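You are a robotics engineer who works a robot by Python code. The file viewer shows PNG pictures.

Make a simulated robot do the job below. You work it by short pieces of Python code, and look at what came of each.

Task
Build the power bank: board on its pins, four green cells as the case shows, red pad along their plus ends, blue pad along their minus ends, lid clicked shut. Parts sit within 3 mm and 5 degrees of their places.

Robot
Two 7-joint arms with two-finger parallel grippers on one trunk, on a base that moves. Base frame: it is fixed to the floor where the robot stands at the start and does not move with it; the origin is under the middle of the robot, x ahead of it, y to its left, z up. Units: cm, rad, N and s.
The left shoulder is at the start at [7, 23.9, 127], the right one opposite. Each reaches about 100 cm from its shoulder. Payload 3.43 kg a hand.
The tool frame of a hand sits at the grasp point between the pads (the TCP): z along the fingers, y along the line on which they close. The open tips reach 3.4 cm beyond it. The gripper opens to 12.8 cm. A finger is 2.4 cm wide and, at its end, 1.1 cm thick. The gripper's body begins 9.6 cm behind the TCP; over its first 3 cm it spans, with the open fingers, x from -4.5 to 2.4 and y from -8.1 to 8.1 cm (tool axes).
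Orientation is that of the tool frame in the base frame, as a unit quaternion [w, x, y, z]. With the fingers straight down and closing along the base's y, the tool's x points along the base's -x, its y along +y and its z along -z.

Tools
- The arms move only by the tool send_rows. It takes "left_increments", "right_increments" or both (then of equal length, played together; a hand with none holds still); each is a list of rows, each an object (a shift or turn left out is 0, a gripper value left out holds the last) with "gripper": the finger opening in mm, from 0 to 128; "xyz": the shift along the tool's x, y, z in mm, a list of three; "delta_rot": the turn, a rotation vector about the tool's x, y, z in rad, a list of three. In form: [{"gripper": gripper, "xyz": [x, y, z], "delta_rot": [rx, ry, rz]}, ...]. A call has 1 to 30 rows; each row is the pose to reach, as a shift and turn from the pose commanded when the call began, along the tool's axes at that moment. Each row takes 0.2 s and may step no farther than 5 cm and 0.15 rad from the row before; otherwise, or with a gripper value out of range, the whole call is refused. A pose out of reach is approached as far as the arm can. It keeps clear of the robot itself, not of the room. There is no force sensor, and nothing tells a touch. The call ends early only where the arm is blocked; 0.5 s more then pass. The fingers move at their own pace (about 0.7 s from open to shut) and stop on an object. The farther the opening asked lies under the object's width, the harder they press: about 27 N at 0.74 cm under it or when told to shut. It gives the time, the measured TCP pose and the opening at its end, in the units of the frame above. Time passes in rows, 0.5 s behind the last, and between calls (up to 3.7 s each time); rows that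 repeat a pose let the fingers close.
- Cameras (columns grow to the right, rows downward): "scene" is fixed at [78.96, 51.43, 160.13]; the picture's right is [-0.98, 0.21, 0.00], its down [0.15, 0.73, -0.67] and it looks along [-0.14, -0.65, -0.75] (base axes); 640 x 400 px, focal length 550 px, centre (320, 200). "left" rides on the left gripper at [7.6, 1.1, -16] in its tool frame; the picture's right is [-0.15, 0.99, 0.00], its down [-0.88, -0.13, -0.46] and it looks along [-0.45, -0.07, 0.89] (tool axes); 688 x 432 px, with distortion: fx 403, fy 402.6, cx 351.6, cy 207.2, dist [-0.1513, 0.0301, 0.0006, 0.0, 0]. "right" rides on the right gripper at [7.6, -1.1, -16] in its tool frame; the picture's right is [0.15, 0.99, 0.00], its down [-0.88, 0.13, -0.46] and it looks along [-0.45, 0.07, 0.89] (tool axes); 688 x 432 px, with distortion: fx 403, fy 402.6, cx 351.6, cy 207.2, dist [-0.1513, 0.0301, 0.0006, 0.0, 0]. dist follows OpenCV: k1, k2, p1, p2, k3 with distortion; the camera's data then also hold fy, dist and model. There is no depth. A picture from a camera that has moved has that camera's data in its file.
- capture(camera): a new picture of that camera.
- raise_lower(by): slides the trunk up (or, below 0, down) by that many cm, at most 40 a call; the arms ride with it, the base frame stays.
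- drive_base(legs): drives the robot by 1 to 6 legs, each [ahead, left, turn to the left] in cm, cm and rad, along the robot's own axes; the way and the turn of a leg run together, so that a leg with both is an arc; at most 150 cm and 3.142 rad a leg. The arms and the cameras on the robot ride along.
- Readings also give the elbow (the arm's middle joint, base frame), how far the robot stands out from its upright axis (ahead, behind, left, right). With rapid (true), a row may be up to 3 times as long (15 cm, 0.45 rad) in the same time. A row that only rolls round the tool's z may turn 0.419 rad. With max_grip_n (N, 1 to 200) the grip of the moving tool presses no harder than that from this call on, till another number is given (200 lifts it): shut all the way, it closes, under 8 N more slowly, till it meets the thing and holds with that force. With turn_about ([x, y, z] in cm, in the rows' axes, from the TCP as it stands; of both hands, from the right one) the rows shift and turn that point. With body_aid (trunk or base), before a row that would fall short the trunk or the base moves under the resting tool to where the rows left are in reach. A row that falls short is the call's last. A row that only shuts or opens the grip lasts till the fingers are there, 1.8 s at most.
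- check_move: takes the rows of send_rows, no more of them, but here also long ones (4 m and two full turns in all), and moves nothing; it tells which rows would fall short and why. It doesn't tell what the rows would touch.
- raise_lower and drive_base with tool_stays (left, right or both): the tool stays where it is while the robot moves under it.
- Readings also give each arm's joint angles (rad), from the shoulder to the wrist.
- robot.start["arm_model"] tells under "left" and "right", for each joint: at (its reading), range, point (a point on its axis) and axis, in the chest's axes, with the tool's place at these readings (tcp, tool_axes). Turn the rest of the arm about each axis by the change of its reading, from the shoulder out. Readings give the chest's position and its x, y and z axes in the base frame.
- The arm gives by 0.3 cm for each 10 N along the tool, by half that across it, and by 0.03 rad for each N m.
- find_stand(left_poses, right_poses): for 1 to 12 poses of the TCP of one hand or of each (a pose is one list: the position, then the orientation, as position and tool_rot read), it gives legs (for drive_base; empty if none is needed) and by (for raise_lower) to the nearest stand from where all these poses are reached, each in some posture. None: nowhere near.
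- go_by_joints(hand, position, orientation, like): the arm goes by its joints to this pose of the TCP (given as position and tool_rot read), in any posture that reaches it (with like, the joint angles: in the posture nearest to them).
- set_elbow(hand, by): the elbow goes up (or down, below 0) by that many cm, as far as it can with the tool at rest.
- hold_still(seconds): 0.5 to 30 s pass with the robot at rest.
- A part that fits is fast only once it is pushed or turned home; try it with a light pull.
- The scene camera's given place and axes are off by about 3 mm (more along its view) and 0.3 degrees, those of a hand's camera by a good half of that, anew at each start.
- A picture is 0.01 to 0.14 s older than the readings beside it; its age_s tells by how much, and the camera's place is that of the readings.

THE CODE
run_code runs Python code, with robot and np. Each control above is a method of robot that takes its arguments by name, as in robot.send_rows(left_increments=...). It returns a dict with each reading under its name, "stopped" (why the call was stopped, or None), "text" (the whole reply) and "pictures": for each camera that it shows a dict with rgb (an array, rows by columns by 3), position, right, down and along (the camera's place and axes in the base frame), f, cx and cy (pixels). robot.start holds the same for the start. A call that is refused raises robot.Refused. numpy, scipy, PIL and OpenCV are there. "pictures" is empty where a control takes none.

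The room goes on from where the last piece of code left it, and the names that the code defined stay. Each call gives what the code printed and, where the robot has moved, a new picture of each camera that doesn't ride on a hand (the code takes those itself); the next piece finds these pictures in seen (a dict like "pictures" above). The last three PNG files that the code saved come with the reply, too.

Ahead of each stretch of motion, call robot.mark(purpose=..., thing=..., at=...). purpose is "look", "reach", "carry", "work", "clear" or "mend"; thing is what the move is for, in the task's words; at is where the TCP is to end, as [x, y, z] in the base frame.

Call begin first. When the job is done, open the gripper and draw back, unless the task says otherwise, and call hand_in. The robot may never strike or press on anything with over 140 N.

Request:
begin()

```text
The code runs in /workdir/runs/start0.
time: 0.0
left_position: [67.56, 24.51, 111.33]
left_tool_rot: [0.0, -0.001, 1.0, 0.0]
left_opening: 12.81
left_joint angles: [1.702, 0.656, -1.56, 1.504, -1.477, 1.665, -2.288]
left_elbow: [42.58, 47.51, 131.63]
right_position: [50.04, -14.93, 115.4]
right_tool_rot: [-0.001, 0.001, 1.0, -0.001]
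right_opening: 12.81
right_joint angles: [1.7, 0.651, -1.372, 2.079, -1.347, 1.759, -1.682]
right_elbow: [42.78, -47.39, 132.28]
trunk travel left (down, up): [-75.0, 19.0]
robot x, y, heading: [-0.47, 0.15, -0.001]
stands out: [73.2, 29.9, 55.0, 54.8]
chest position: [0.56, 0.01, 126.98]
chest axes: [[1.0, 0.0, -0.0045], [0.0, 1.0, -0.0002], [0.0045, 0.0002, 1.0]]
at 0 s; pictures: scene
```

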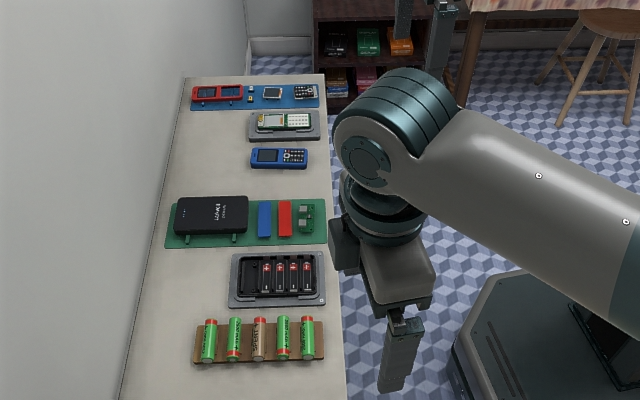

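```python
from PIL import Image
import cv2
print(robot.start.keys())
print({k:v for k,v in robot.start.items() if k not in('pictures','text')})
P={}
for c in ['scene','left','right']:
    r=robot.capture(camera=c)
    P[c]=r['pictures'][c]
    print({k:v for k,v in P[c].items() if k!='rgb'})
im=P['scene']['rgb']
Image.fromarray(im[170:390,130:360]).resize((1150,1100),Image.BICUBIC).save('s.png')
Image.fromarray(P['left']['rgb']).save('l.png')
Image.fromarray(P['right']['rgb']).save('r.png')
```

```text
dict_keys(['stopped', 'text', 'time', 'left_position', 'left_tool_rot', 'left_opening', 'left_joint angles', 'left_elbow', 'right_position', 'right_tool_rot', 'right_opening', 'right_joint angles', 'right_elbow', 'trunk travel left (down, up)', 'robot x, y, heading', 'stands out', 'chest position', 'chest axes', 'pictures', 'arm_model'])
{'stopped': None, 'time': 0.0, 'left_position': [67.56, 24.51, 111.33], 'left_tool_rot': [0.0, -0.001, 1.0, 0.0], 'left_opening': 12.81, 'left_joint angles': [1.702, 0.656, -1.56, 1.504, -1.477, 1.665, -2.288], 'left_elbow': [42.58, 47.51, 131.63], 'right_position': [50.04, -14.93, 115.4], 'right_tool_rot': [-0.001, 0.001, 1.0, -0.001], 'right_opening': 12.81, 'right_joint angles': [1.7, 0.651, -1.372, 2.079, -1.347, 1.759, -1.682], 'right_elbow': [42.78, -47.39, 132.28], 'trunk travel left (down, up)': [-75.0, 19.0], 'robot x, y, heading': [-0.47, 0.15, -0.001], 'stands out': [73.2, 29.9, 55.0, 54.8], 'chest position': [0.56, 0.01, 126.98], 'chest axes': [[1.0, 0.0, -0.0045], [0.0, 1.0, -0.0002], [0.0045, 0.0002, 1.0]], 'arm_model': {'left': {'at': [1.70205, 0.65712, -1.56067, 1.5043, -1.47568, 1.66522, -2.28813], 'range': [[-1.15192, 2.96706], [-0.40143, 2.56563], [-2.56563, 2.56563], [0.03491, 2.51327], [-2.86234, 2.86234], [-2.00713,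 2.00713], [-3.00197, 3.00197]], 'point': [[6.43, 16.31, 0.07], [6.43, 23.92, 0.07], [16.51, 31.77, 1.45], [42.01, 47.5, 4.97], [51.48, 41.59, 6.37], [66.46, 24.44, 8.65], [66.51, 24.44, 3.15]], 'axis': [[0.0, -1.0, -0.0002], [-0.1354, -0.0002, 0.9908], [-0.7845, -0.6108, -0.1073], [0.1415, -0.0079, -0.9899], [-0.6546, 0.7494, -0.0996], [0.7527, 0.6583, 0.0064], [-0.0083, -0.0003, 1.0]], 'slides': [False, False, False, False, False, False, False], 'tcp': [66.66, 24.44, -14.95], 'tool_axes': [[-1.0, -0.0013, -0.0083], [-0.0013, 1.0, 0.0003], [0.0083, 0.0003, -1.0]]}, 'right': {'at': [1.69925, 0.65101, -1.37253, 2.07921, -1.34722, 1.75894, -1.68197], 'range': [[-1.15192, 2.96706], [-0.40143, 2.56563], [-2.56563, 2.56563], [0.03491, 2.51327], [-2.86234, 2.86234], [-2.00713, 2.00713], [-3.00197, 3.00197]], 'point': [[6.43, -16.35, 0.06], [6.43, -23.97, 0.06], [16.56, -31.76, 1.42], [42.04, -47.38, 5.47], [46.35, -37.35, 8.23], [48.81, -15.01, 12.54], [48.86, -15.01, 7.04]], 'axis': [[0.0, -1.0, -0.0002], [0.1326, 0.0002, -0.9912], [0.7885, -0.6059, 0.1053], [-0.2483, -0.1569, 0.9559], [0.1077, 0.9762, 0.1882], [-0.9938, 0.1112, -0.0079], [0.008, 0.0002, -1.0]], 'slides': [False, False, False, False, False, False, False], 'tcp': [49.0, -15.01, -11.06], 'tool_axes': [[-1.0, 0.0001, -0.008], [0.0001, 1.0, 0.0002], [0.008, 0.0002, -1.0]]}}}
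{'position': array([ 78.96,  51.43, 160.13]), 'right': array([-0.9785,  0.2061,  0.    ]), 'down': array([ 0.1539,  0.7305, -0.6654]), 'along': array([-0.1371, -0.6511, -0.7465]), 'f': 549.5, 'cx': 320.0, 'cy': 200.0, 'age_s': 0.079}
{'position': array([ 60.21,  25.73, 127.29]), 'right': array([ 1.453e-01,  9.894e-01, -1.000e-04]), 'down': array([ 0.8809, -0.1293,  0.4552]), 'along': array([ 0.4505, -0.0662, -0.8903]), 'f': 403.0, 'cx': 351.6, 'cy': 207.2, 'fy': 402.6, 'dist': array([-0.1513,  0.0301,  0.0006,  0.    ,  0.    ]), 'model': 'radial', 'age_s': 0.097}
{'position': array([ 42.48, -16.12, 131.3 ]), 'right': array([-1.471e-01,  9.891e-01, -6.000e-04]), 'down': array([0.881 , 0.1313, 0.4545]), 'along': array([ 0.4496,  0.0663, -0.8907]), 'f': 403.0, 'cx': 351.6, 'cy': 207.2, 'fy': 402.6, 'dist': array([-0.1513,  0.0301,  0.0006,  0.    ,  0.    ]), 'model': 'radial', 'age_s': 0.069}
at 0 s; pictures: s.png, l.png, r.png
```

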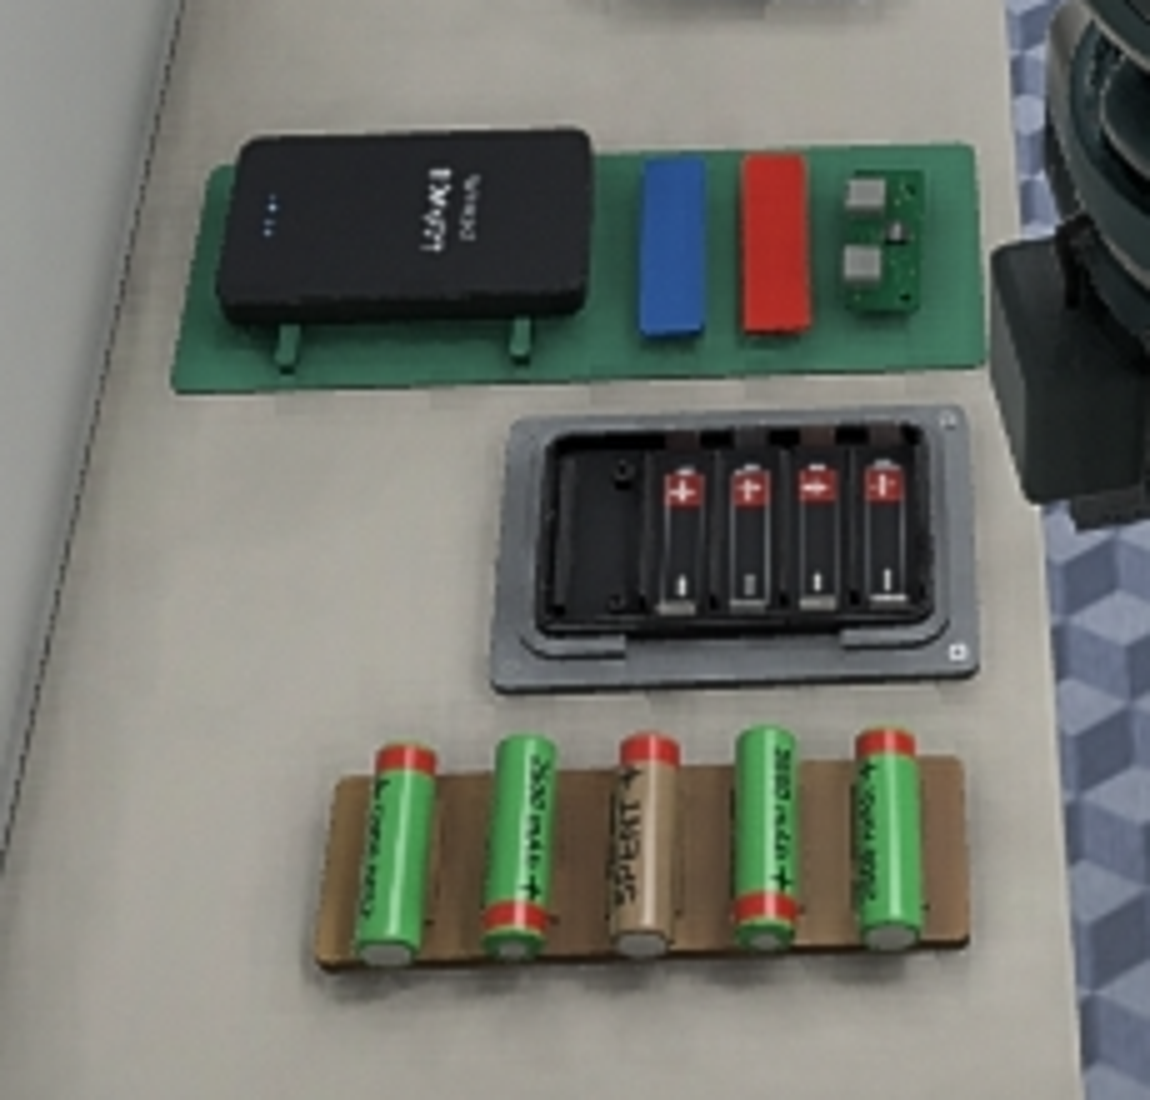

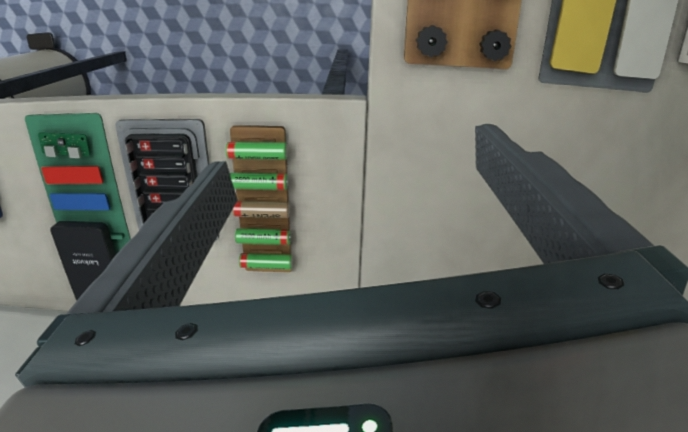

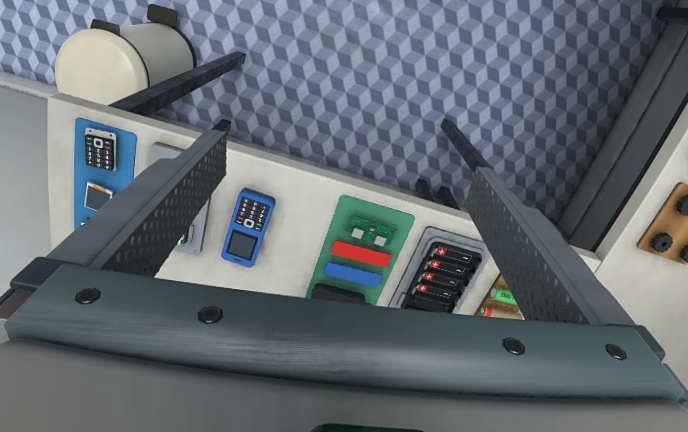

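```python
from scipy.spatial.transform import Rotation as Rot
def ray(p,u,v):
    if 'dist' in p:
        K=np.array([[p['f'],0,p['cx']],[0,p['fy'],p['cy']],[0,0,1]])
        xy=cv2.undistortPointsIter(np.array([[[u,v]]],float),K,np.array(p['dist'],float),None,None,(3,100,1e-9))[0,0]
    else: xy=[(u-p['cx'])/p['f'],(v-p['cy'])/p['f']]
    d=p['right']*xy[0]+p['down']*xy[1]+p['along']
    return np.array(p['position'],float),d/np.linalg.norm(d)
def onz(p,u,v,z):
    o,d=ray(p,u,v); return o+d*(z-o[2])/d[2]
def proj(p,X):
    X=np.atleast_2d(X)-p['position']
    z=X@p['along']; x=X@p['right']/z; y=X@p['down']/z
    if 'dist' in p:
        k1,k2,p1,p2,k3=p['dist']; r2=x*x+y*y; s=1+k1*r2+k2*r2*r2
        x,y=x*s+2*p1*x*y+p2*(r2+2*x*x), y*s+p1*(r2+2*y*y)+2*p2*x*y
    return np.stack([x*p['f']+p['cx'],y*p.get('fy',p['f'])+p['cy']],1)
def tri(obs):
    A=np.zeros((3,3));b=np.zeros(3);R=[]
    for p,u,v in obs:
        o,d=ray(p,u,v);M=np.eye(3)-np.outer(d,d);A+=M;b+=M@o;R.append((o,M))
    X=np.linalg.solve(A,b)
    return X.round(2),[round(float(np.linalg.norm(M@(X-o))),2) for o,M in R]
from PIL import ImageDraw
def crop(p,u0,v0,u1,v1,s,name,gamma=1.0,grid=10):
    im=p['rgb'][v0:v1,u0:u1]
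    im=(255*(im/255.)**gamma).astype(np.uint8)
    I=Image.fromarray(im).resize(((u1-u0)*s,(v1-v0)*s),Image.BICUBIC)
    d=ImageDraw.Draw(I)
    if grid:
        for u in range(-(-u0//grid)*grid,u1,grid):
            x=(u-u0+.5)*s; d.line([x,0,x,8],fill='yellow'); d.text((x+2,8),str(u),fill='yellow')
        for v in range(-(-v0//grid)*grid,v1,grid):
            y=(v-v0+.5)*s; d.line([0,y,8,y],fill='yellow'); d.text((9,y-4),str(v),fill='yellow')
    I.save(name)
def ortho(p,x0,x1,y0,y1,z,name=None,s=40,gamma=1.0):
    # picture: up = +x, left = +y
    xs=x1-(np.arange(int((x1-x0)*s))+.5)/s; ys=y1-(np.arange(int((y1-y0)*s))+.5)/s
    X,Y=np.meshgrid(xs,ys,indexing='ij')
    uv=proj(p,np.stack([X.ravel(),Y.ravel(),np.full(X.size,z)],1)).reshape(*X.shape,2).astype(np.float32)
    im=cv2.remap(p['rgb'],uv[...,0],uv[...,1],cv2.INTER_CUBIC)
    im=(255*(im/255.)**gamma).astype(np.uint8)
    I=Image.fromarray(im);d=ImageDraw.Draw(I)
    for x in range(int(np.ceil(x0)),int(x1)+1):
        r=(x1-x)*s; d.line([0,r,8,r],fill='yellow'); d.text((10,r-5),str(x),fill='yellow')
    for y in range(int(np.ceil(y0)),int(y1)+1):
        c=(y1-y)*s; d.line([c,0,c,8],fill='yellow'); d.text((c-5,10),str(y),fill='yellow')
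    if name: I.save(name)
    return I
crop(P['left'],10,100,310,300,4,'l.png',0.8,20)
crop(P['right'],290,180,540,330,5,'r.png',0.8,20)
crop(P['scene'],150,185,350,375,6,'s.png',0.7)
```

```text
at 0 s; pictures: l.png, r.png, s.png
```

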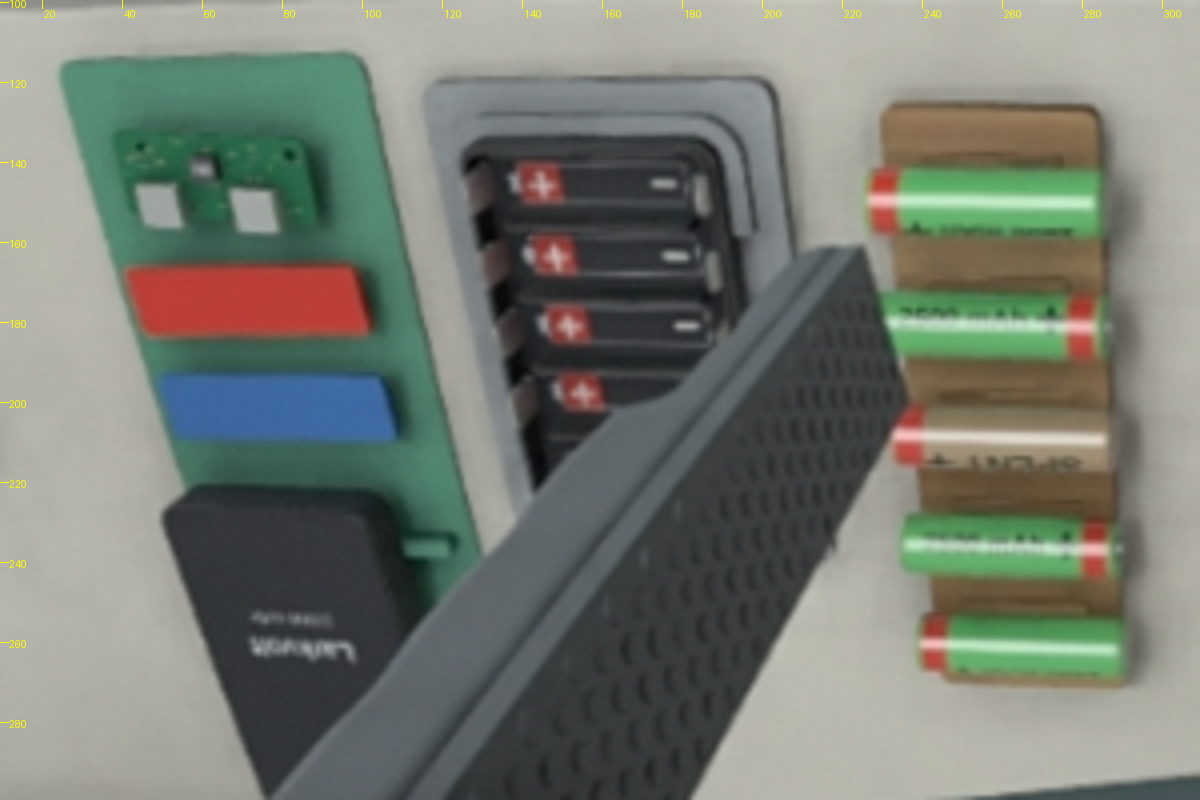

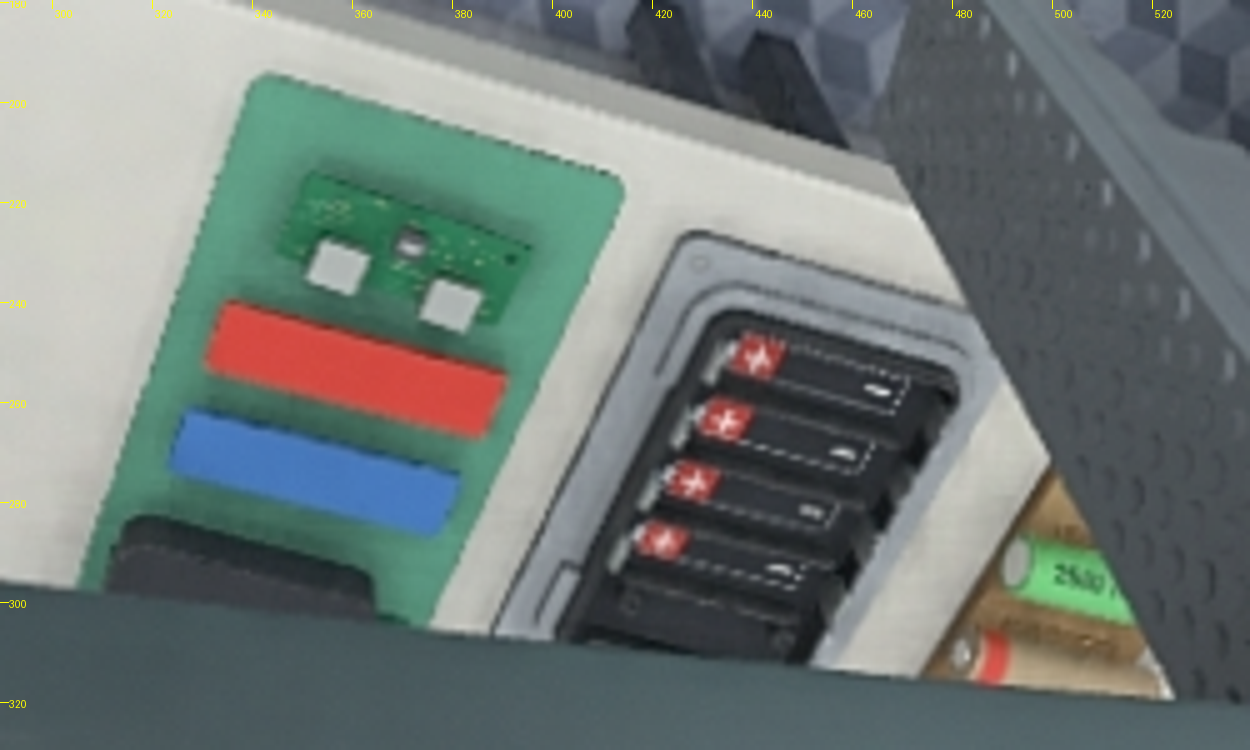

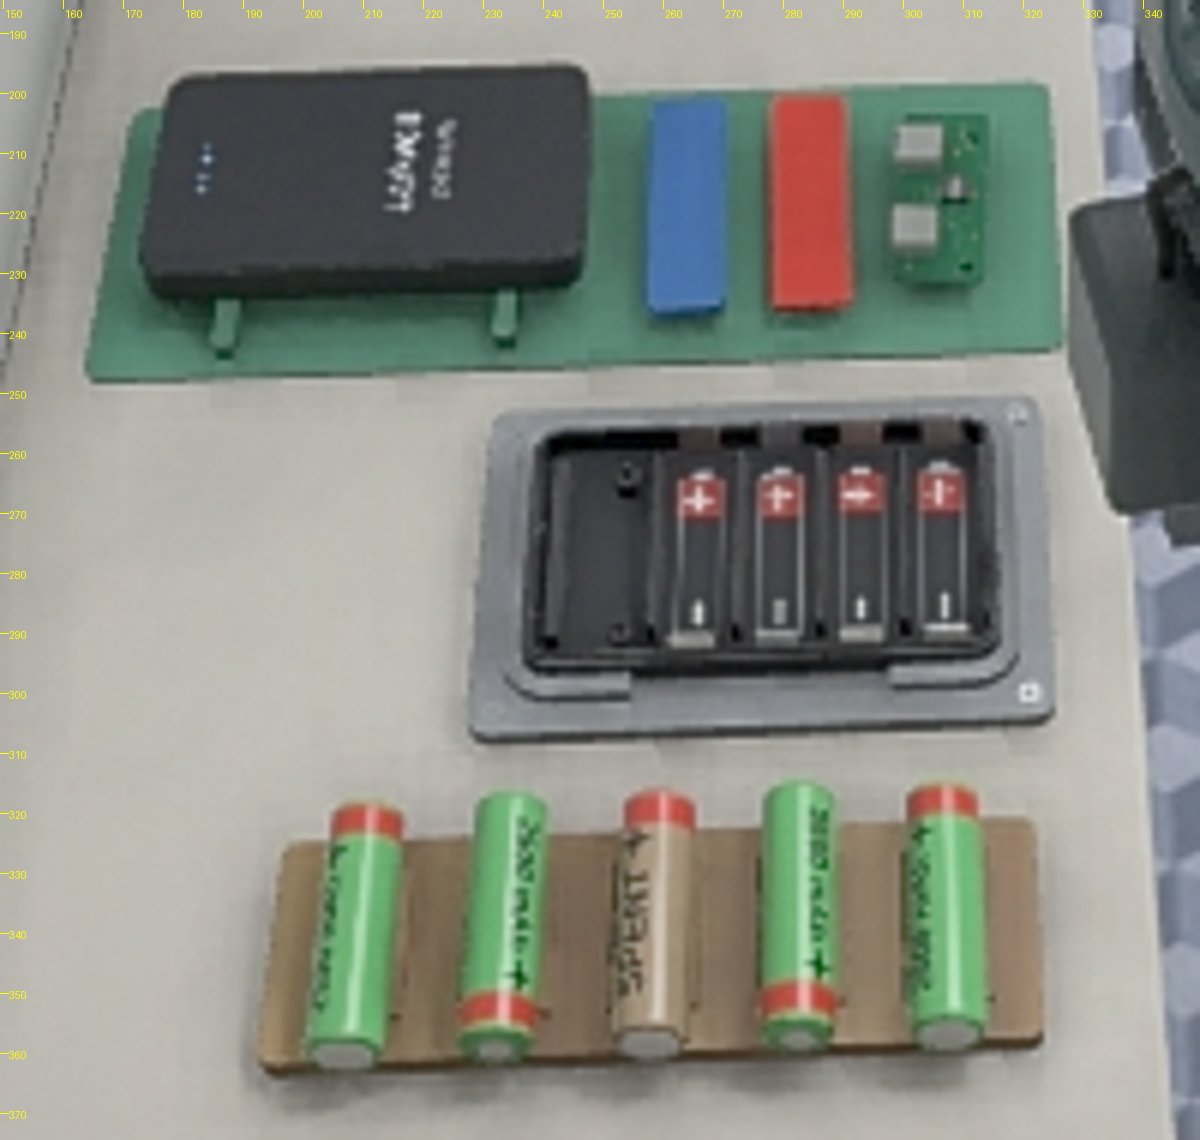

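```python
S,L,R=P['scene'],P['left'],P['right']
def s_(x,y):return (S,150+x/6-.5,185+y/6-.5)
def l_(x,y):return (L,10+x/4-.5,100+y/4-.5)
def r_(x,y):return (R,290+x/5-.5,180+y/5-.5)
T={
'plus1':[s_(941,491),l_(542,185),r_(759,356)],
'plus2':[s_(860,494),l_(557,256),r_(727,421)],
'plus3':[s_(779,496),l_(569,325),r_(693,483)],
'plus4':[s_(700,498),l_(583,392),r_(661,541)],
'minus1':[s_(944,606),l_(664,184),r_(877,390)],
'minus2':[s_(861,609),l_(676,256),r_(843,453)],
'minus3':[s_(779,612),l_(686,325),r_(811,511)],
'mat a':[s_(1048,83),l_(58,62),r_(255,68)],
'mat b':[s_(1064,350),l_(362,53),r_(630,178)],
'red a':[s_(846,93),l_(125,267),r_(224,298)],
'red b':[s_(853,303),l_(356,264),r_(508,372)],
'red c':[s_(772,305),l_(374,334),r_(483,440)],
'red d':[s_(773,95),l_(146,337),r_(203,364)],
'blue a':[s_(724,99),l_(160,375),r_(187,408)],
'blue b':[s_(723,306),l_(384,375),r_(461,474)],
'blue c':[s_(648,308),l_(399,439),r_(439,538)],
'blue d':[s_(651,101),l_(178,440),r_(166,467)],
'usb1':[s_(921,138),l_(159,205),r_(338,266)],
'usb2':[s_(915,220),l_(255,210),r_(451,306)],
'hole':[s_(967,266),l_(290,156),r_(511,258)],
}
for k,v in T.items(): print(k,*tri(v), tri(v[:2])[0], tri(v[1:])[0])
```

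```text
plus1 [70.4   0.39 85.43] [0.24, 0.26, 0.03] [70.4   0.3  85.27] [70.43  0.49 85.22]
plus2 [7.258e+01 4.000e-02 8.543e+01] [0.25, 0.3, 0.06] [72.58 -0.13 85.14] [72.61  0.14 85.23]
plus3 [74.75 -0.38 85.42] [0.23, 0.31, 0.11] [74.76 -0.62 85.01] [74.78 -0.3  85.25]
plus4 [76.91 -0.78 85.39] [0.22, 0.32, 0.12] [76.9  -0.93 85.12] [76.98 -0.7  85.19]
minus1 [71.02  4.   85.39] [0.22, 0.27, 0.06] [71.    3.96 85.29] [71.06  4.1  85.2 ]
minus2 [73.19  3.63 85.4 ] [0.22, 0.3, 0.09] [73.18  3.52 85.16] [73.23  3.73 85.21]
minus3 [75.32  3.26 85.39] [0.22, 0.28, 0.08] [75.34  3.05 85.02] [75.32  3.35 85.26]
mat a [ 64.18 -14.37  84.61] [0.26, 0.29, 0.07] [ 64.08 -15.42  83.44] [ 64.16 -14.29  84.46]
mat b [65.9  -4.17 84.67] [0.28, 0.29, 0.04] [65.87 -4.61 84.05] [65.89 -4.07 84.48]
red a [ 70.47 -14.3   85.62] [0.28, 0.34, 0.1] [ 70.48 -15.08  84.75] [ 70.49 -14.23  85.43]
red b [71.69 -6.35 85.61] [0.26, 0.33, 0.1] [71.67 -6.58 85.27] [71.76 -6.28 85.36]
red c [73.93 -6.65 85.72] [0.29, 0.35, 0.09] [73.96 -7.05 85.17] [73.97 -6.55 85.5 ]
red d [ 72.67 -14.61  85.69] [0.28, 0.28, 0.04] [ 72.7  -15.1   85.16] [ 72.71 -14.55  85.46]
blue a [ 74.1  -14.86  85.62] [0.26, 0.34, 0.12] [ 74.16 -15.64  84.74] [ 74.11 -14.78  85.45]
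blue b [75.3  -7.01 85.57] [0.3, 0.34, 0.07] [75.34 -7.36 85.09] [75.35 -6.92 85.33]
blue c [77.4  -7.26 85.78] [0.27, 0.34, 0.11] [77.46 -7.68 85.2 ] [77.43 -7.17 85.59]
blue d [ 76.26 -15.23  85.64] [0.25, 0.25, 0.05] [ 76.35 -15.83  85.  ] [ 76.26 -15.16  85.5 ]
usb1 [ 68.68 -11.52  86.28] [0.26, 0.32, 0.09] [ 68.66 -12.2   85.48] [ 68.7  -11.45  86.08]
usb2 [69.42 -8.41 86.3 ] [0.3, 0.36, 0.1] [69.41 -9.02 85.53] [69.44 -8.31 86.08]
hole [68.18 -7.   85.64] [0.26, 0.29, 0.06] [68.17 -7.5  85.  ] [68.19 -6.92 85.45]
at 0 s; pictures: none, as the robot has not moved
```

```python
a=ortho(S,20,110,-60,60,84.4,s=9);b=ortho(L,20,110,-40,80,84.4,s=9);c=ortho(R,20,110,-60,60,84.4,s=9)
a.save('s.png');b.save('l.png');c.save('r.png')
for uv in [(452,350),(487,275),(530,268),(470,400)]:
    print(uv,[onz(S,*uv,z).round(1) for z in (20,30,40)])
import inspect
print([m for m in dir(robot) if not m.startswith('_')])
```

```text
(452, 350) [array([29.1, -9.3, 20. ]), array([32.7, -5. , 30. ]), array([36.2, -0.6, 40. ])]
(487, 275) [array([  9.8, -30.4,  20. ]), array([ 14.7, -24.5,  30. ]), array([ 19.6, -18.7,  40. ])]
(530, 268) [array([ -4.2, -30. ,  20. ]), array([  1.7, -24.2,  30. ]), array([  7.7, -18.4,  40. ])]
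(470, 400) [array([29.6,  4.8, 20. ]), array([33.1,  8.1, 30. ]), array([36.7, 11.5, 40. ])]
['Refused', 'start']
at 0 s; pictures: s.png, l.png, r.png
```

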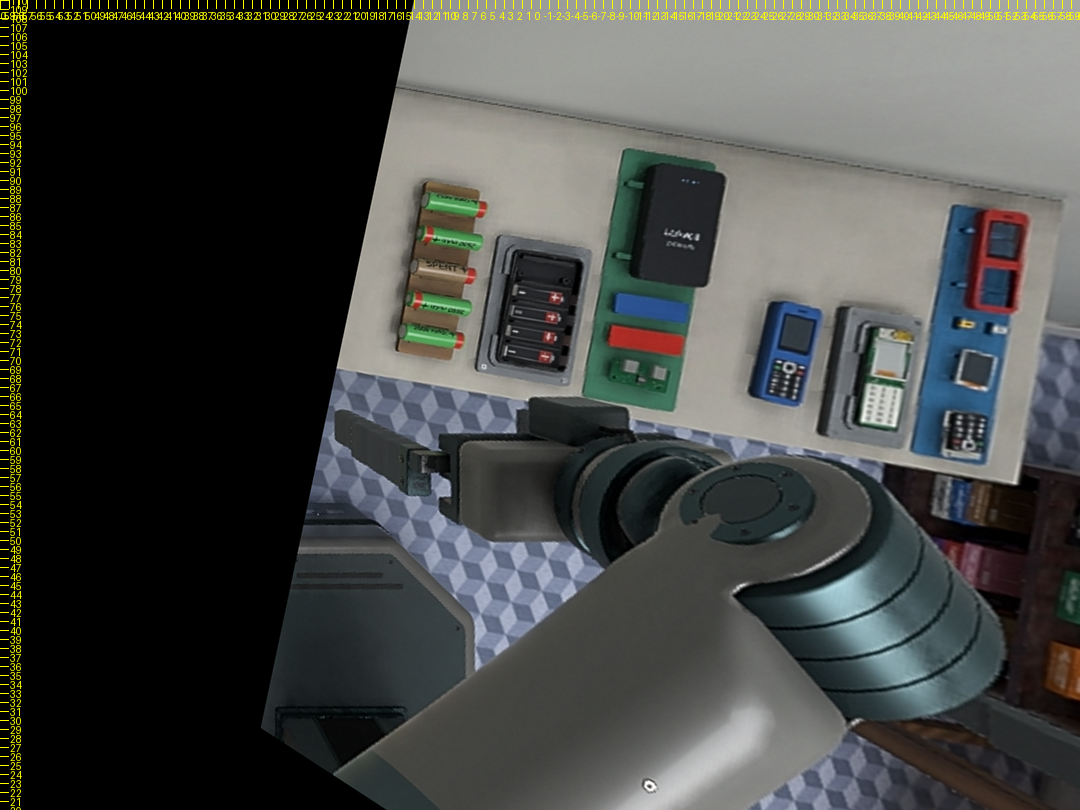

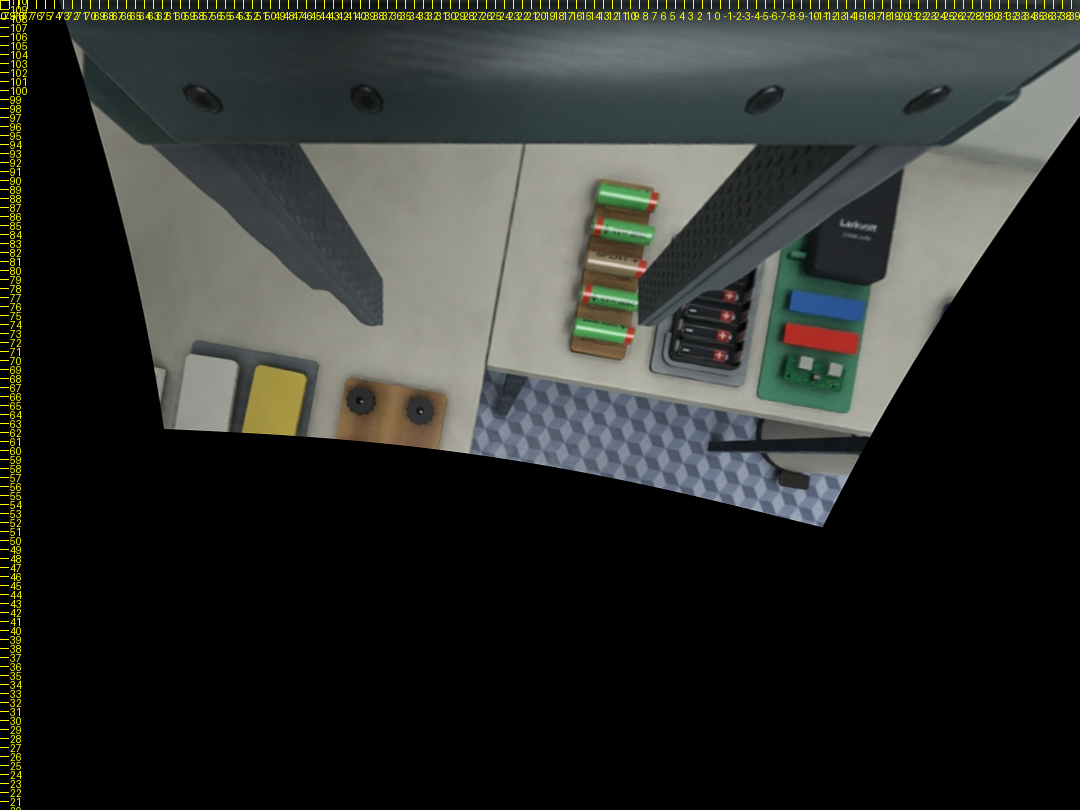

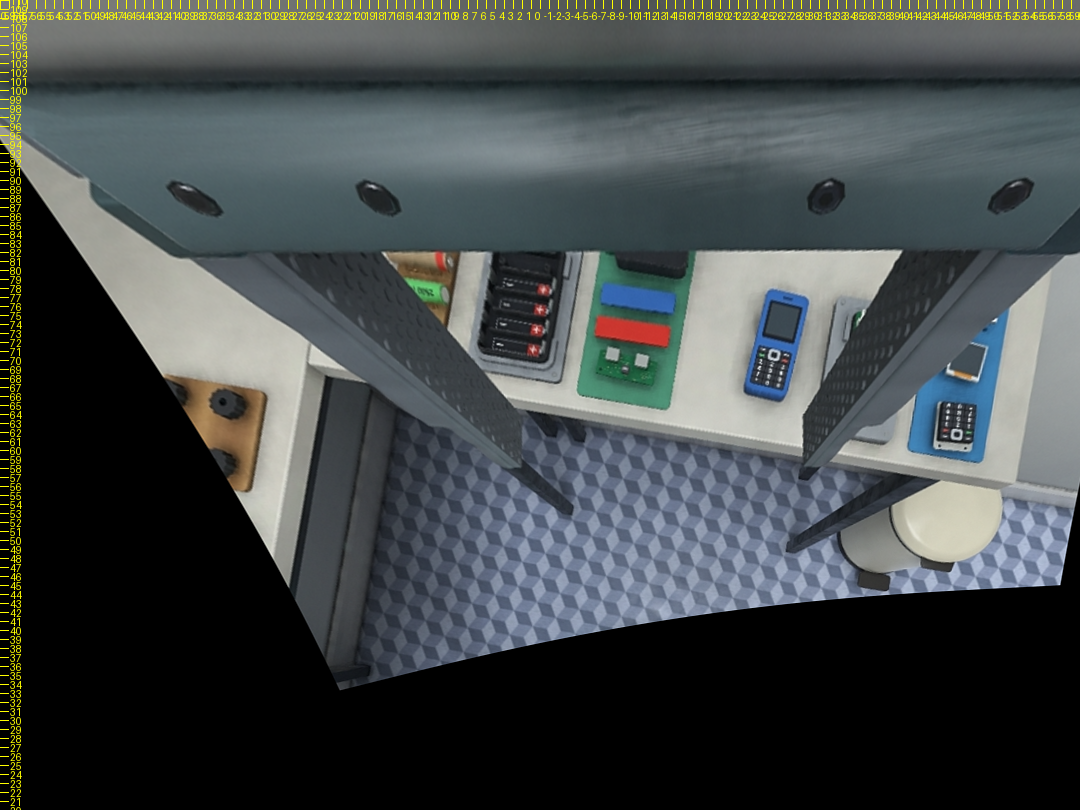

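```python
def Rdown(yaw):
    return Rot.from_euler('z',yaw)*Rot.from_quat([0,1,0,0])
def q_(R): 
    x,y,z,w=R.as_quat(); return [float(w),float(x),float(y),float(z)]
def R_(q): return Rot.from_quat([q[1],q[2],q[3],q[0]])
A0=np.radians(-9.7)
lp=[[87.5,10.5,89]+q_(Rdown(A0+np.pi/2)),[84,11,89]+q_(Rdown(A0-np.pi/2)),[71,2,89]+q_(Rdown(A0+np.pi/2)),[77,1,89]+q_(Rdown(A0))]
rp=[[85,-13,89]+q_(Rdown(A0)),[81,0,89]+q_(Rdown(A0)),[81,0,89]+q_(Rdown(A0-np.pi/2)),[68,-10,89]+q_(Rdown(A0))]
print(robot.find_stand(left_poses=lp,right_poses=rp)['text'])
for uv in [(672,12),(445,121),(243,57),(120,108)]:
    print(uv,onz(R,*uv,0).round(1))
print(onz(L,343,50,0),onz(L,125,57,0))
```

```text
legs: [[22.5, 0.0, 0.0]]
by: 0.0
(672, 12) [21.8 87.2  0. ]
(445, 121) [72.1 19.8  0. ]
(243, 57) [ 61.  -48.2   0. ]
(120, 108) [ 82.5 -90.7   0. ]
[71.46408609 21.44623894  0.        ] [ 61.15454283 -47.04827025   0.        ]
at 0 s; pictures: scene
```

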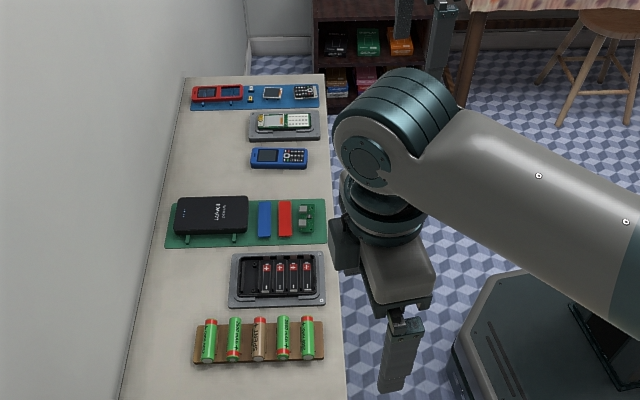

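```python
robot.mark(purpose='reach',thing='board',at=[68.7,-10,100])
r=robot.drive_base(legs=[[22.5,-2,-0.17]],tool_stays='left')
print(r['text'])
ST=r
def cap(c):
    global ST
    r=robot.capture(camera=c); p=r['pictures'][c]; 
    return p
R1=cap('right');L1=cap('left')
Image.fromarray(R1['rgb']).save('r.png');Image.fromarray(L1['rgb']).save('l.png')
```

```text
time: 5.2
left_position: [67.81, 24.52, 111.36]
left_tool_rot: [0.002, 0.001, 1.0, 0.0]
left_opening: 12.81
left_joint angles: [1.738, 1.283, -1.491, 2.384, -1.367, 1.7, -1.857]
left_elbow: [55.41, 55.56, 130.18]
right_position: [69.19, -27.09, 115.4]
right_tool_rot: [-0.001, 0.085, 0.996, 0.0]
right_opening: 12.81
right_joint angles: [1.693, 0.651, -1.375, 2.079, -1.354, 1.756, -1.686]
right_elbow: [56.45, -57.58, 132.38]
trunk travel left (down, up): [-75.3, 18.7]
robot x, y, heading: [22.11, -3.53, -0.171]
stands out: [54.5, 29.9, 71.3, 54.7]
chest position: [22.83, -3.82, 127.2]
chest axes: [[0.9855, -0.1699, -0.0033], [0.1699, 0.9855, -0.0008], [0.0034, 0.0002, 1.0]]
at 5 s; pictures: scene, r.png, l.png
```

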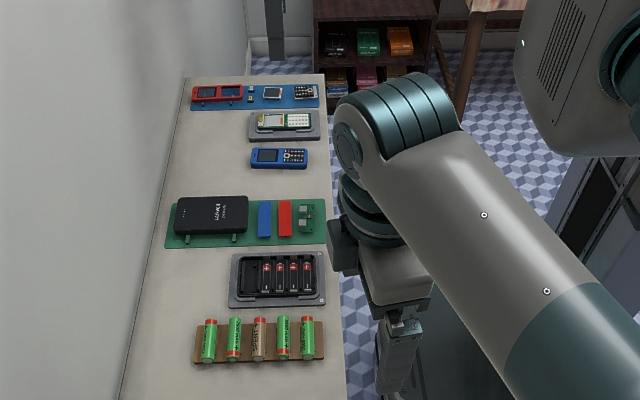

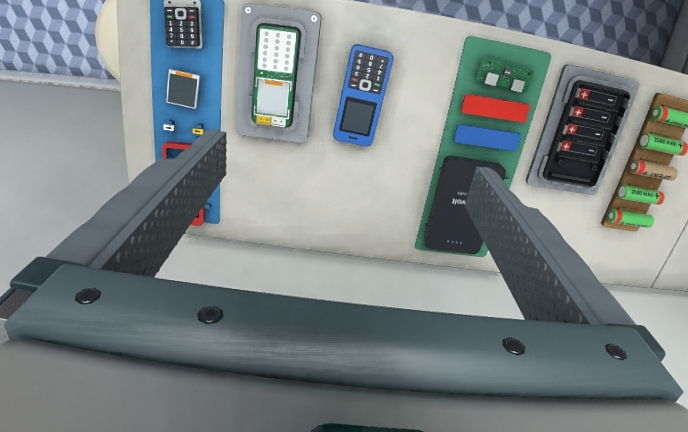

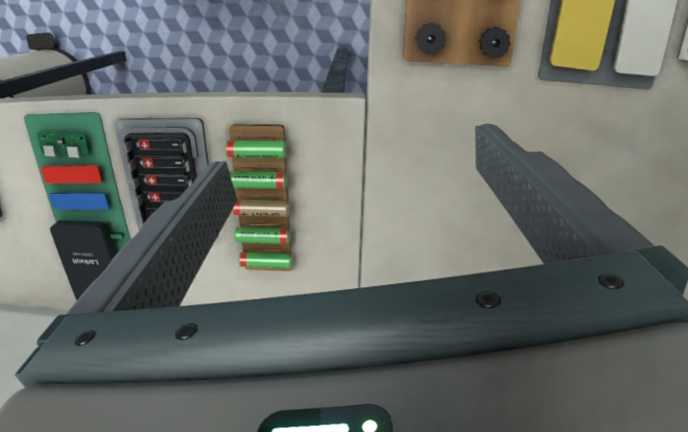

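```python
A0=np.radians(-9.9); O=np.array([70.72,2.22,0.])
RW=Rot.from_euler('z',A0)
def W(a,b,z): return O+RW.apply([a,b,0])+np.array([0,0,z])
def toW(X): return RW.inv().apply(np.asarray(X,float)-O)
def orthoW(p,x0,x1,y0,y1,z,name=None,s=40,gamma=1.0,lines=False):
    xs=x1-(np.arange(int((x1-x0)*s))+.5)/s; ys=y1-(np.arange(int((y1-y0)*s))+.5)/s
    X,Y=np.meshgrid(xs,ys,indexing='ij')
    pts=O+RW.apply(np.stack([X.ravel(),Y.ravel(),np.full(X.size,z)],1))
    uv=proj(p,pts).reshape(*X.shape,2).astype(np.float32)
    im=cv2.remap(p['rgb'],uv[...,0],uv[...,1],cv2.INTER_CUBIC)
    im=(255*(im/255.)**gamma).astype(np.uint8)
    I=Image.fromarray(im);d=ImageDraw.Draw(I,'RGBA')
    for x in range(int(np.ceil(x0)),int(x1)+1):
        r=(x1-x)*s; d.line([0,r,8,r],fill='yellow'); d.text((10,r-5),str(x),fill='yellow')
        if lines: d.line([0,r,I.size[0],r],fill=(255,255,0,70))
    for y in range(int(np.ceil(y0)),int(y1)+1):
        c=(y1-y)*s; d.line([c,0,c,8],fill='yellow'); d.text((c-5,10),str(y),fill='yellow')
        if lines: d.line([c,0,c,I.size[1]],fill=(255,255,0,70))
    if name: I.save(name)
    return I
orthoW(R1,-5,24,-19,16,85.3,'r.png',32,0.7)
crop(R1,450,40,688,240,5,'l.png',0.7,20)
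orthoW(S,-5,24,-19,16,85.3,'s.png',32,0.7)
```

```text
at 5 s; pictures: r.png, l.png, s.png
```

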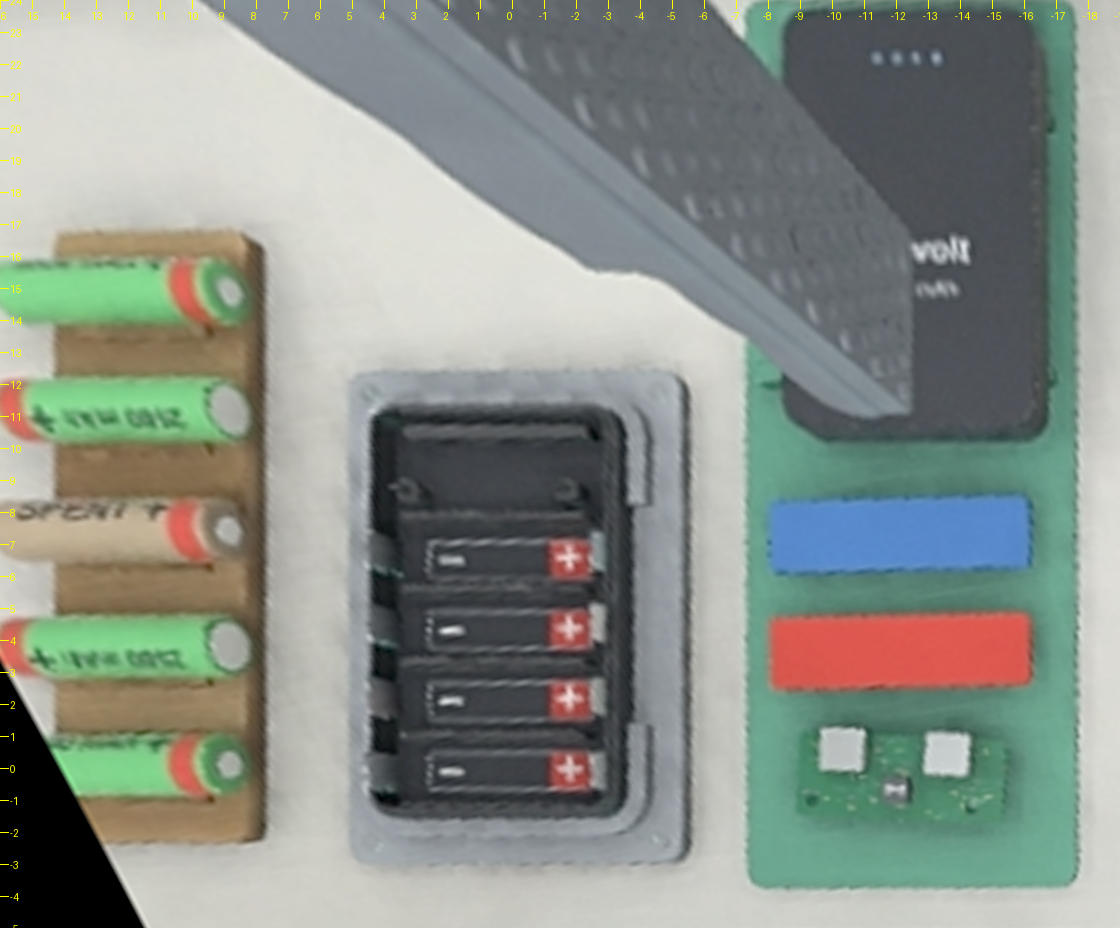

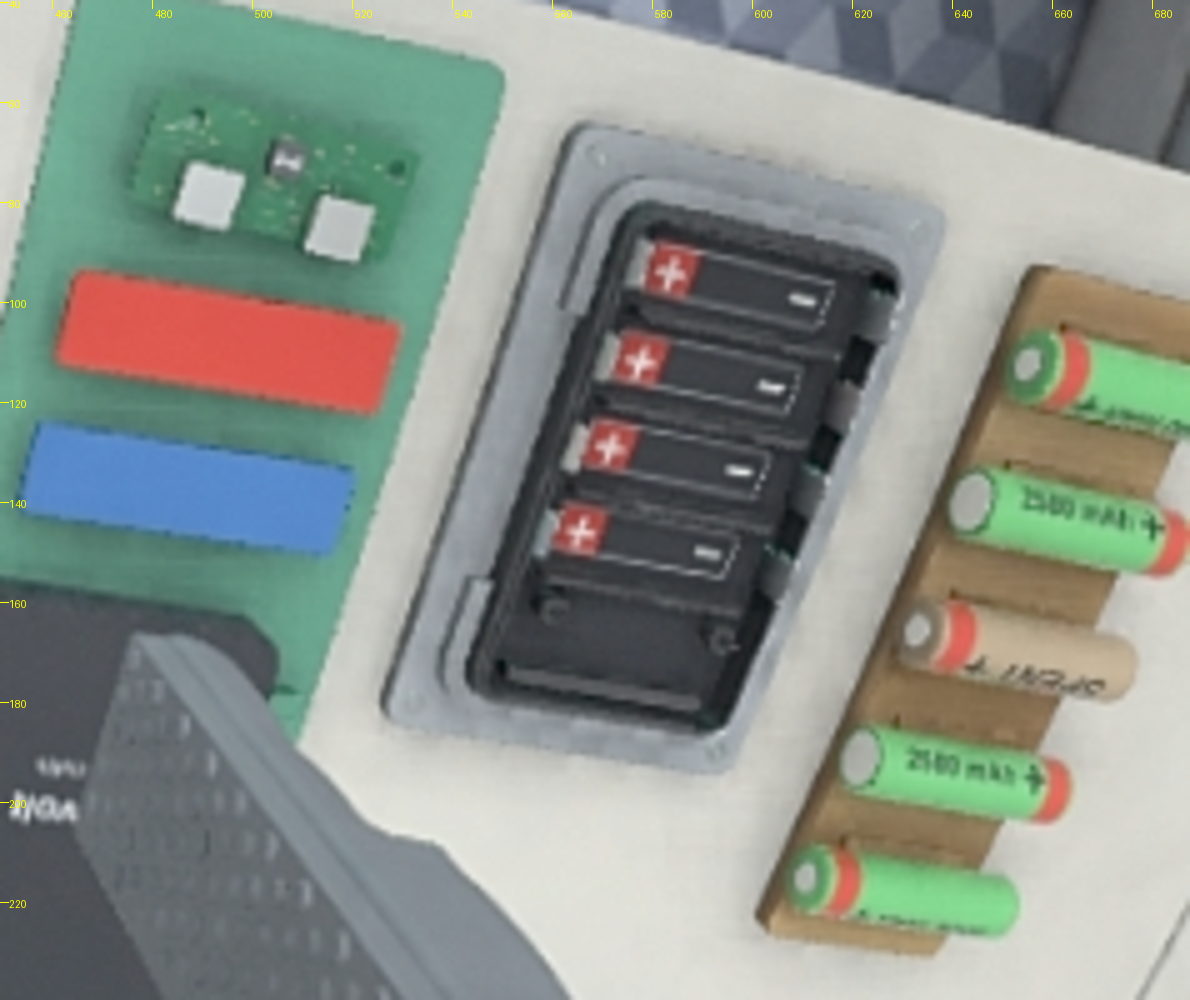

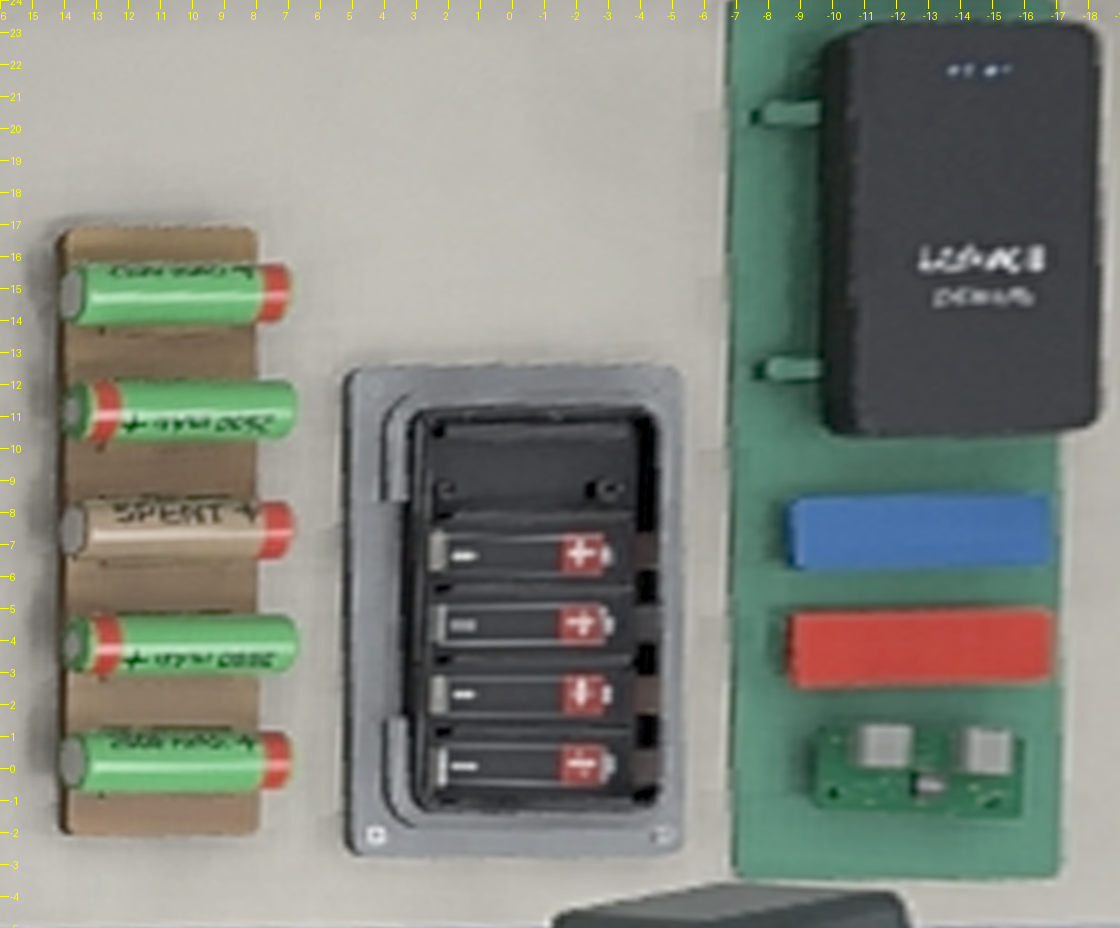

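```python
from scipy.spatial.transform import Slerp
def pose(h,st=None):
    st=st or ST
    return np.array(st[h+'_position'],float),R_(st[h+'_tool_rot'])
def TW(yaw_deg=0,): return Rdown(A0+np.radians(yaw_deg))
def path(p0,R0,wps,speed=16.,wspeed=0.6,blend=True,g0=None):
    """wps: list of (pos,R,grip|None); returns list of (pos,R,grip) per 0.2 s row, eased at both ends"""
    Ps=[p0]+[np.array(w[0],float) for w in wps]; Rs=[R0]+[w[1] for w in wps]
    Gs=[g0]
    for w in wps: Gs.append(w[2] if len(w)>2 and w[2] is not None else Gs[-1])
    Ts=[0]
    for i in range(len(wps)):
        sp=wps[i][3] if len(wps[i])>3 else speed
        Ts.append(Ts[-1]+max(np.linalg.norm(Ps[i+1]-Ps[i])/sp,(Rs[i].inv()*Rs[i+1]).magnitude()/wspeed,1e-3))
    T=Ts[-1]; ta=min(0.4,T); TT=T+ta; n=max(2,int(np.ceil(TT/0.2)))
    sl=Slerp(Ts,Rot.concatenate(Rs)); out=[]
    for k in range(1,n+1):
        t=k*TT/n
        tt=np.clip(t-np.linspace(0,ta,21),0,T)   # moving mean: eases ends and rounds corners
        p=np.stack([np.interp(tt,Ts,[q[j] for q in Ps]) for j in range(3)],1).mean(0)
        Rk=sl(tt).mean()
        g=None if g0 is None else float(np.interp(tt,Ts,Gs).mean())
        out.append((p,Rk,g))
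    return out
def rows_of(p0,R0,seq):
    rows=[]
    for p,Rk,g in seq:
        d={'xyz':[float(v) for v in R0.inv().apply(p-p0)*10],'delta_rot':[float(v) for v in (R0.inv()*Rk).as_rotvec()]}
        if g is not None: d['gripper']=float(np.clip(g,0,128))
        rows.append(d)
    return rows
GRIP={'left':128.,'right':128.}
def show(h):
    p,Rk=pose(h); e=(RW.inv()*Rk*Rot.from_quat([0,1,0,0]).inv()).as_euler('xyz',degrees=True)
    print(h,'t',ST['time'],'W',toW(p).round(2),'rpy',e.round(2),'open',ST[h+'_opening'],'q',ST[h+'_joint angles'],'stopped',ST['stopped'])
def go(h,wps,speed=16.,wspeed=0.6,check=False,**kw):
    global ST
    p0,R0=pose(h)
    useg=any(len(w)>2 and w[2] is not None for w in wps)
    seq=path(p0,R0,wps,speed,wspeed,g0=GRIP[h] if useg else None)
    if check:
        rows=rows_of(p0,R0,seq[::max(1,int(np.ceil(len(seq)/29)))]+[seq[-1]])
        print(len(seq),robot.check_move(**{h+'_increments':rows})['text']); return
    while seq:
        part,seq=seq[:30],seq[30:]
        ST=robot.send_rows(**{h+'_increments':rows_of(p0,R0,part)},**kw)
        p0,R0=part[-1][0],part[-1][1]
        if useg: GRIP[h]=part[-1][2]
        if ST['stopped']: print(ST['text']); break
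    show(h)
def grip(h,g,**kw):
    global ST
    ST=robot.send_rows(**{h+'_increments':[{'gripper':float(g)}]},**kw); GRIP[h]=float(g); show(h)
show('right')
tg=W(7,-3,95)
robot.mark(purpose='look',thing='case and its pins',at=tg.tolist())
go('right',[(tg,TW(0))],speed=18)
R2=cap('right')
Image.fromarray(R2['rgb']).resize((1376,864),Image.BICUBIC).save('r.png')
orthoW(R2,-3,13,-6,6,85.3,'l.png',70,0.55)
```

```text
right t 5.2 W [  3.53 -29.14 115.4 ] rpy [-0.01  0.11  0.14] open 12.81 q [1.693, 0.651, -1.375, 2.079, -1.354, 1.756, -1.686] stopped None
right t 8.8 W [ 6.86 -2.9  95.1 ] rpy [-0.01  0.11  0.14] open 12.81 q [1.421, 0.047, -1.606, 1.602, -1.724, 1.532, -1.581] stopped None
at 9 s; pictures: scene, r.png, l.png
```

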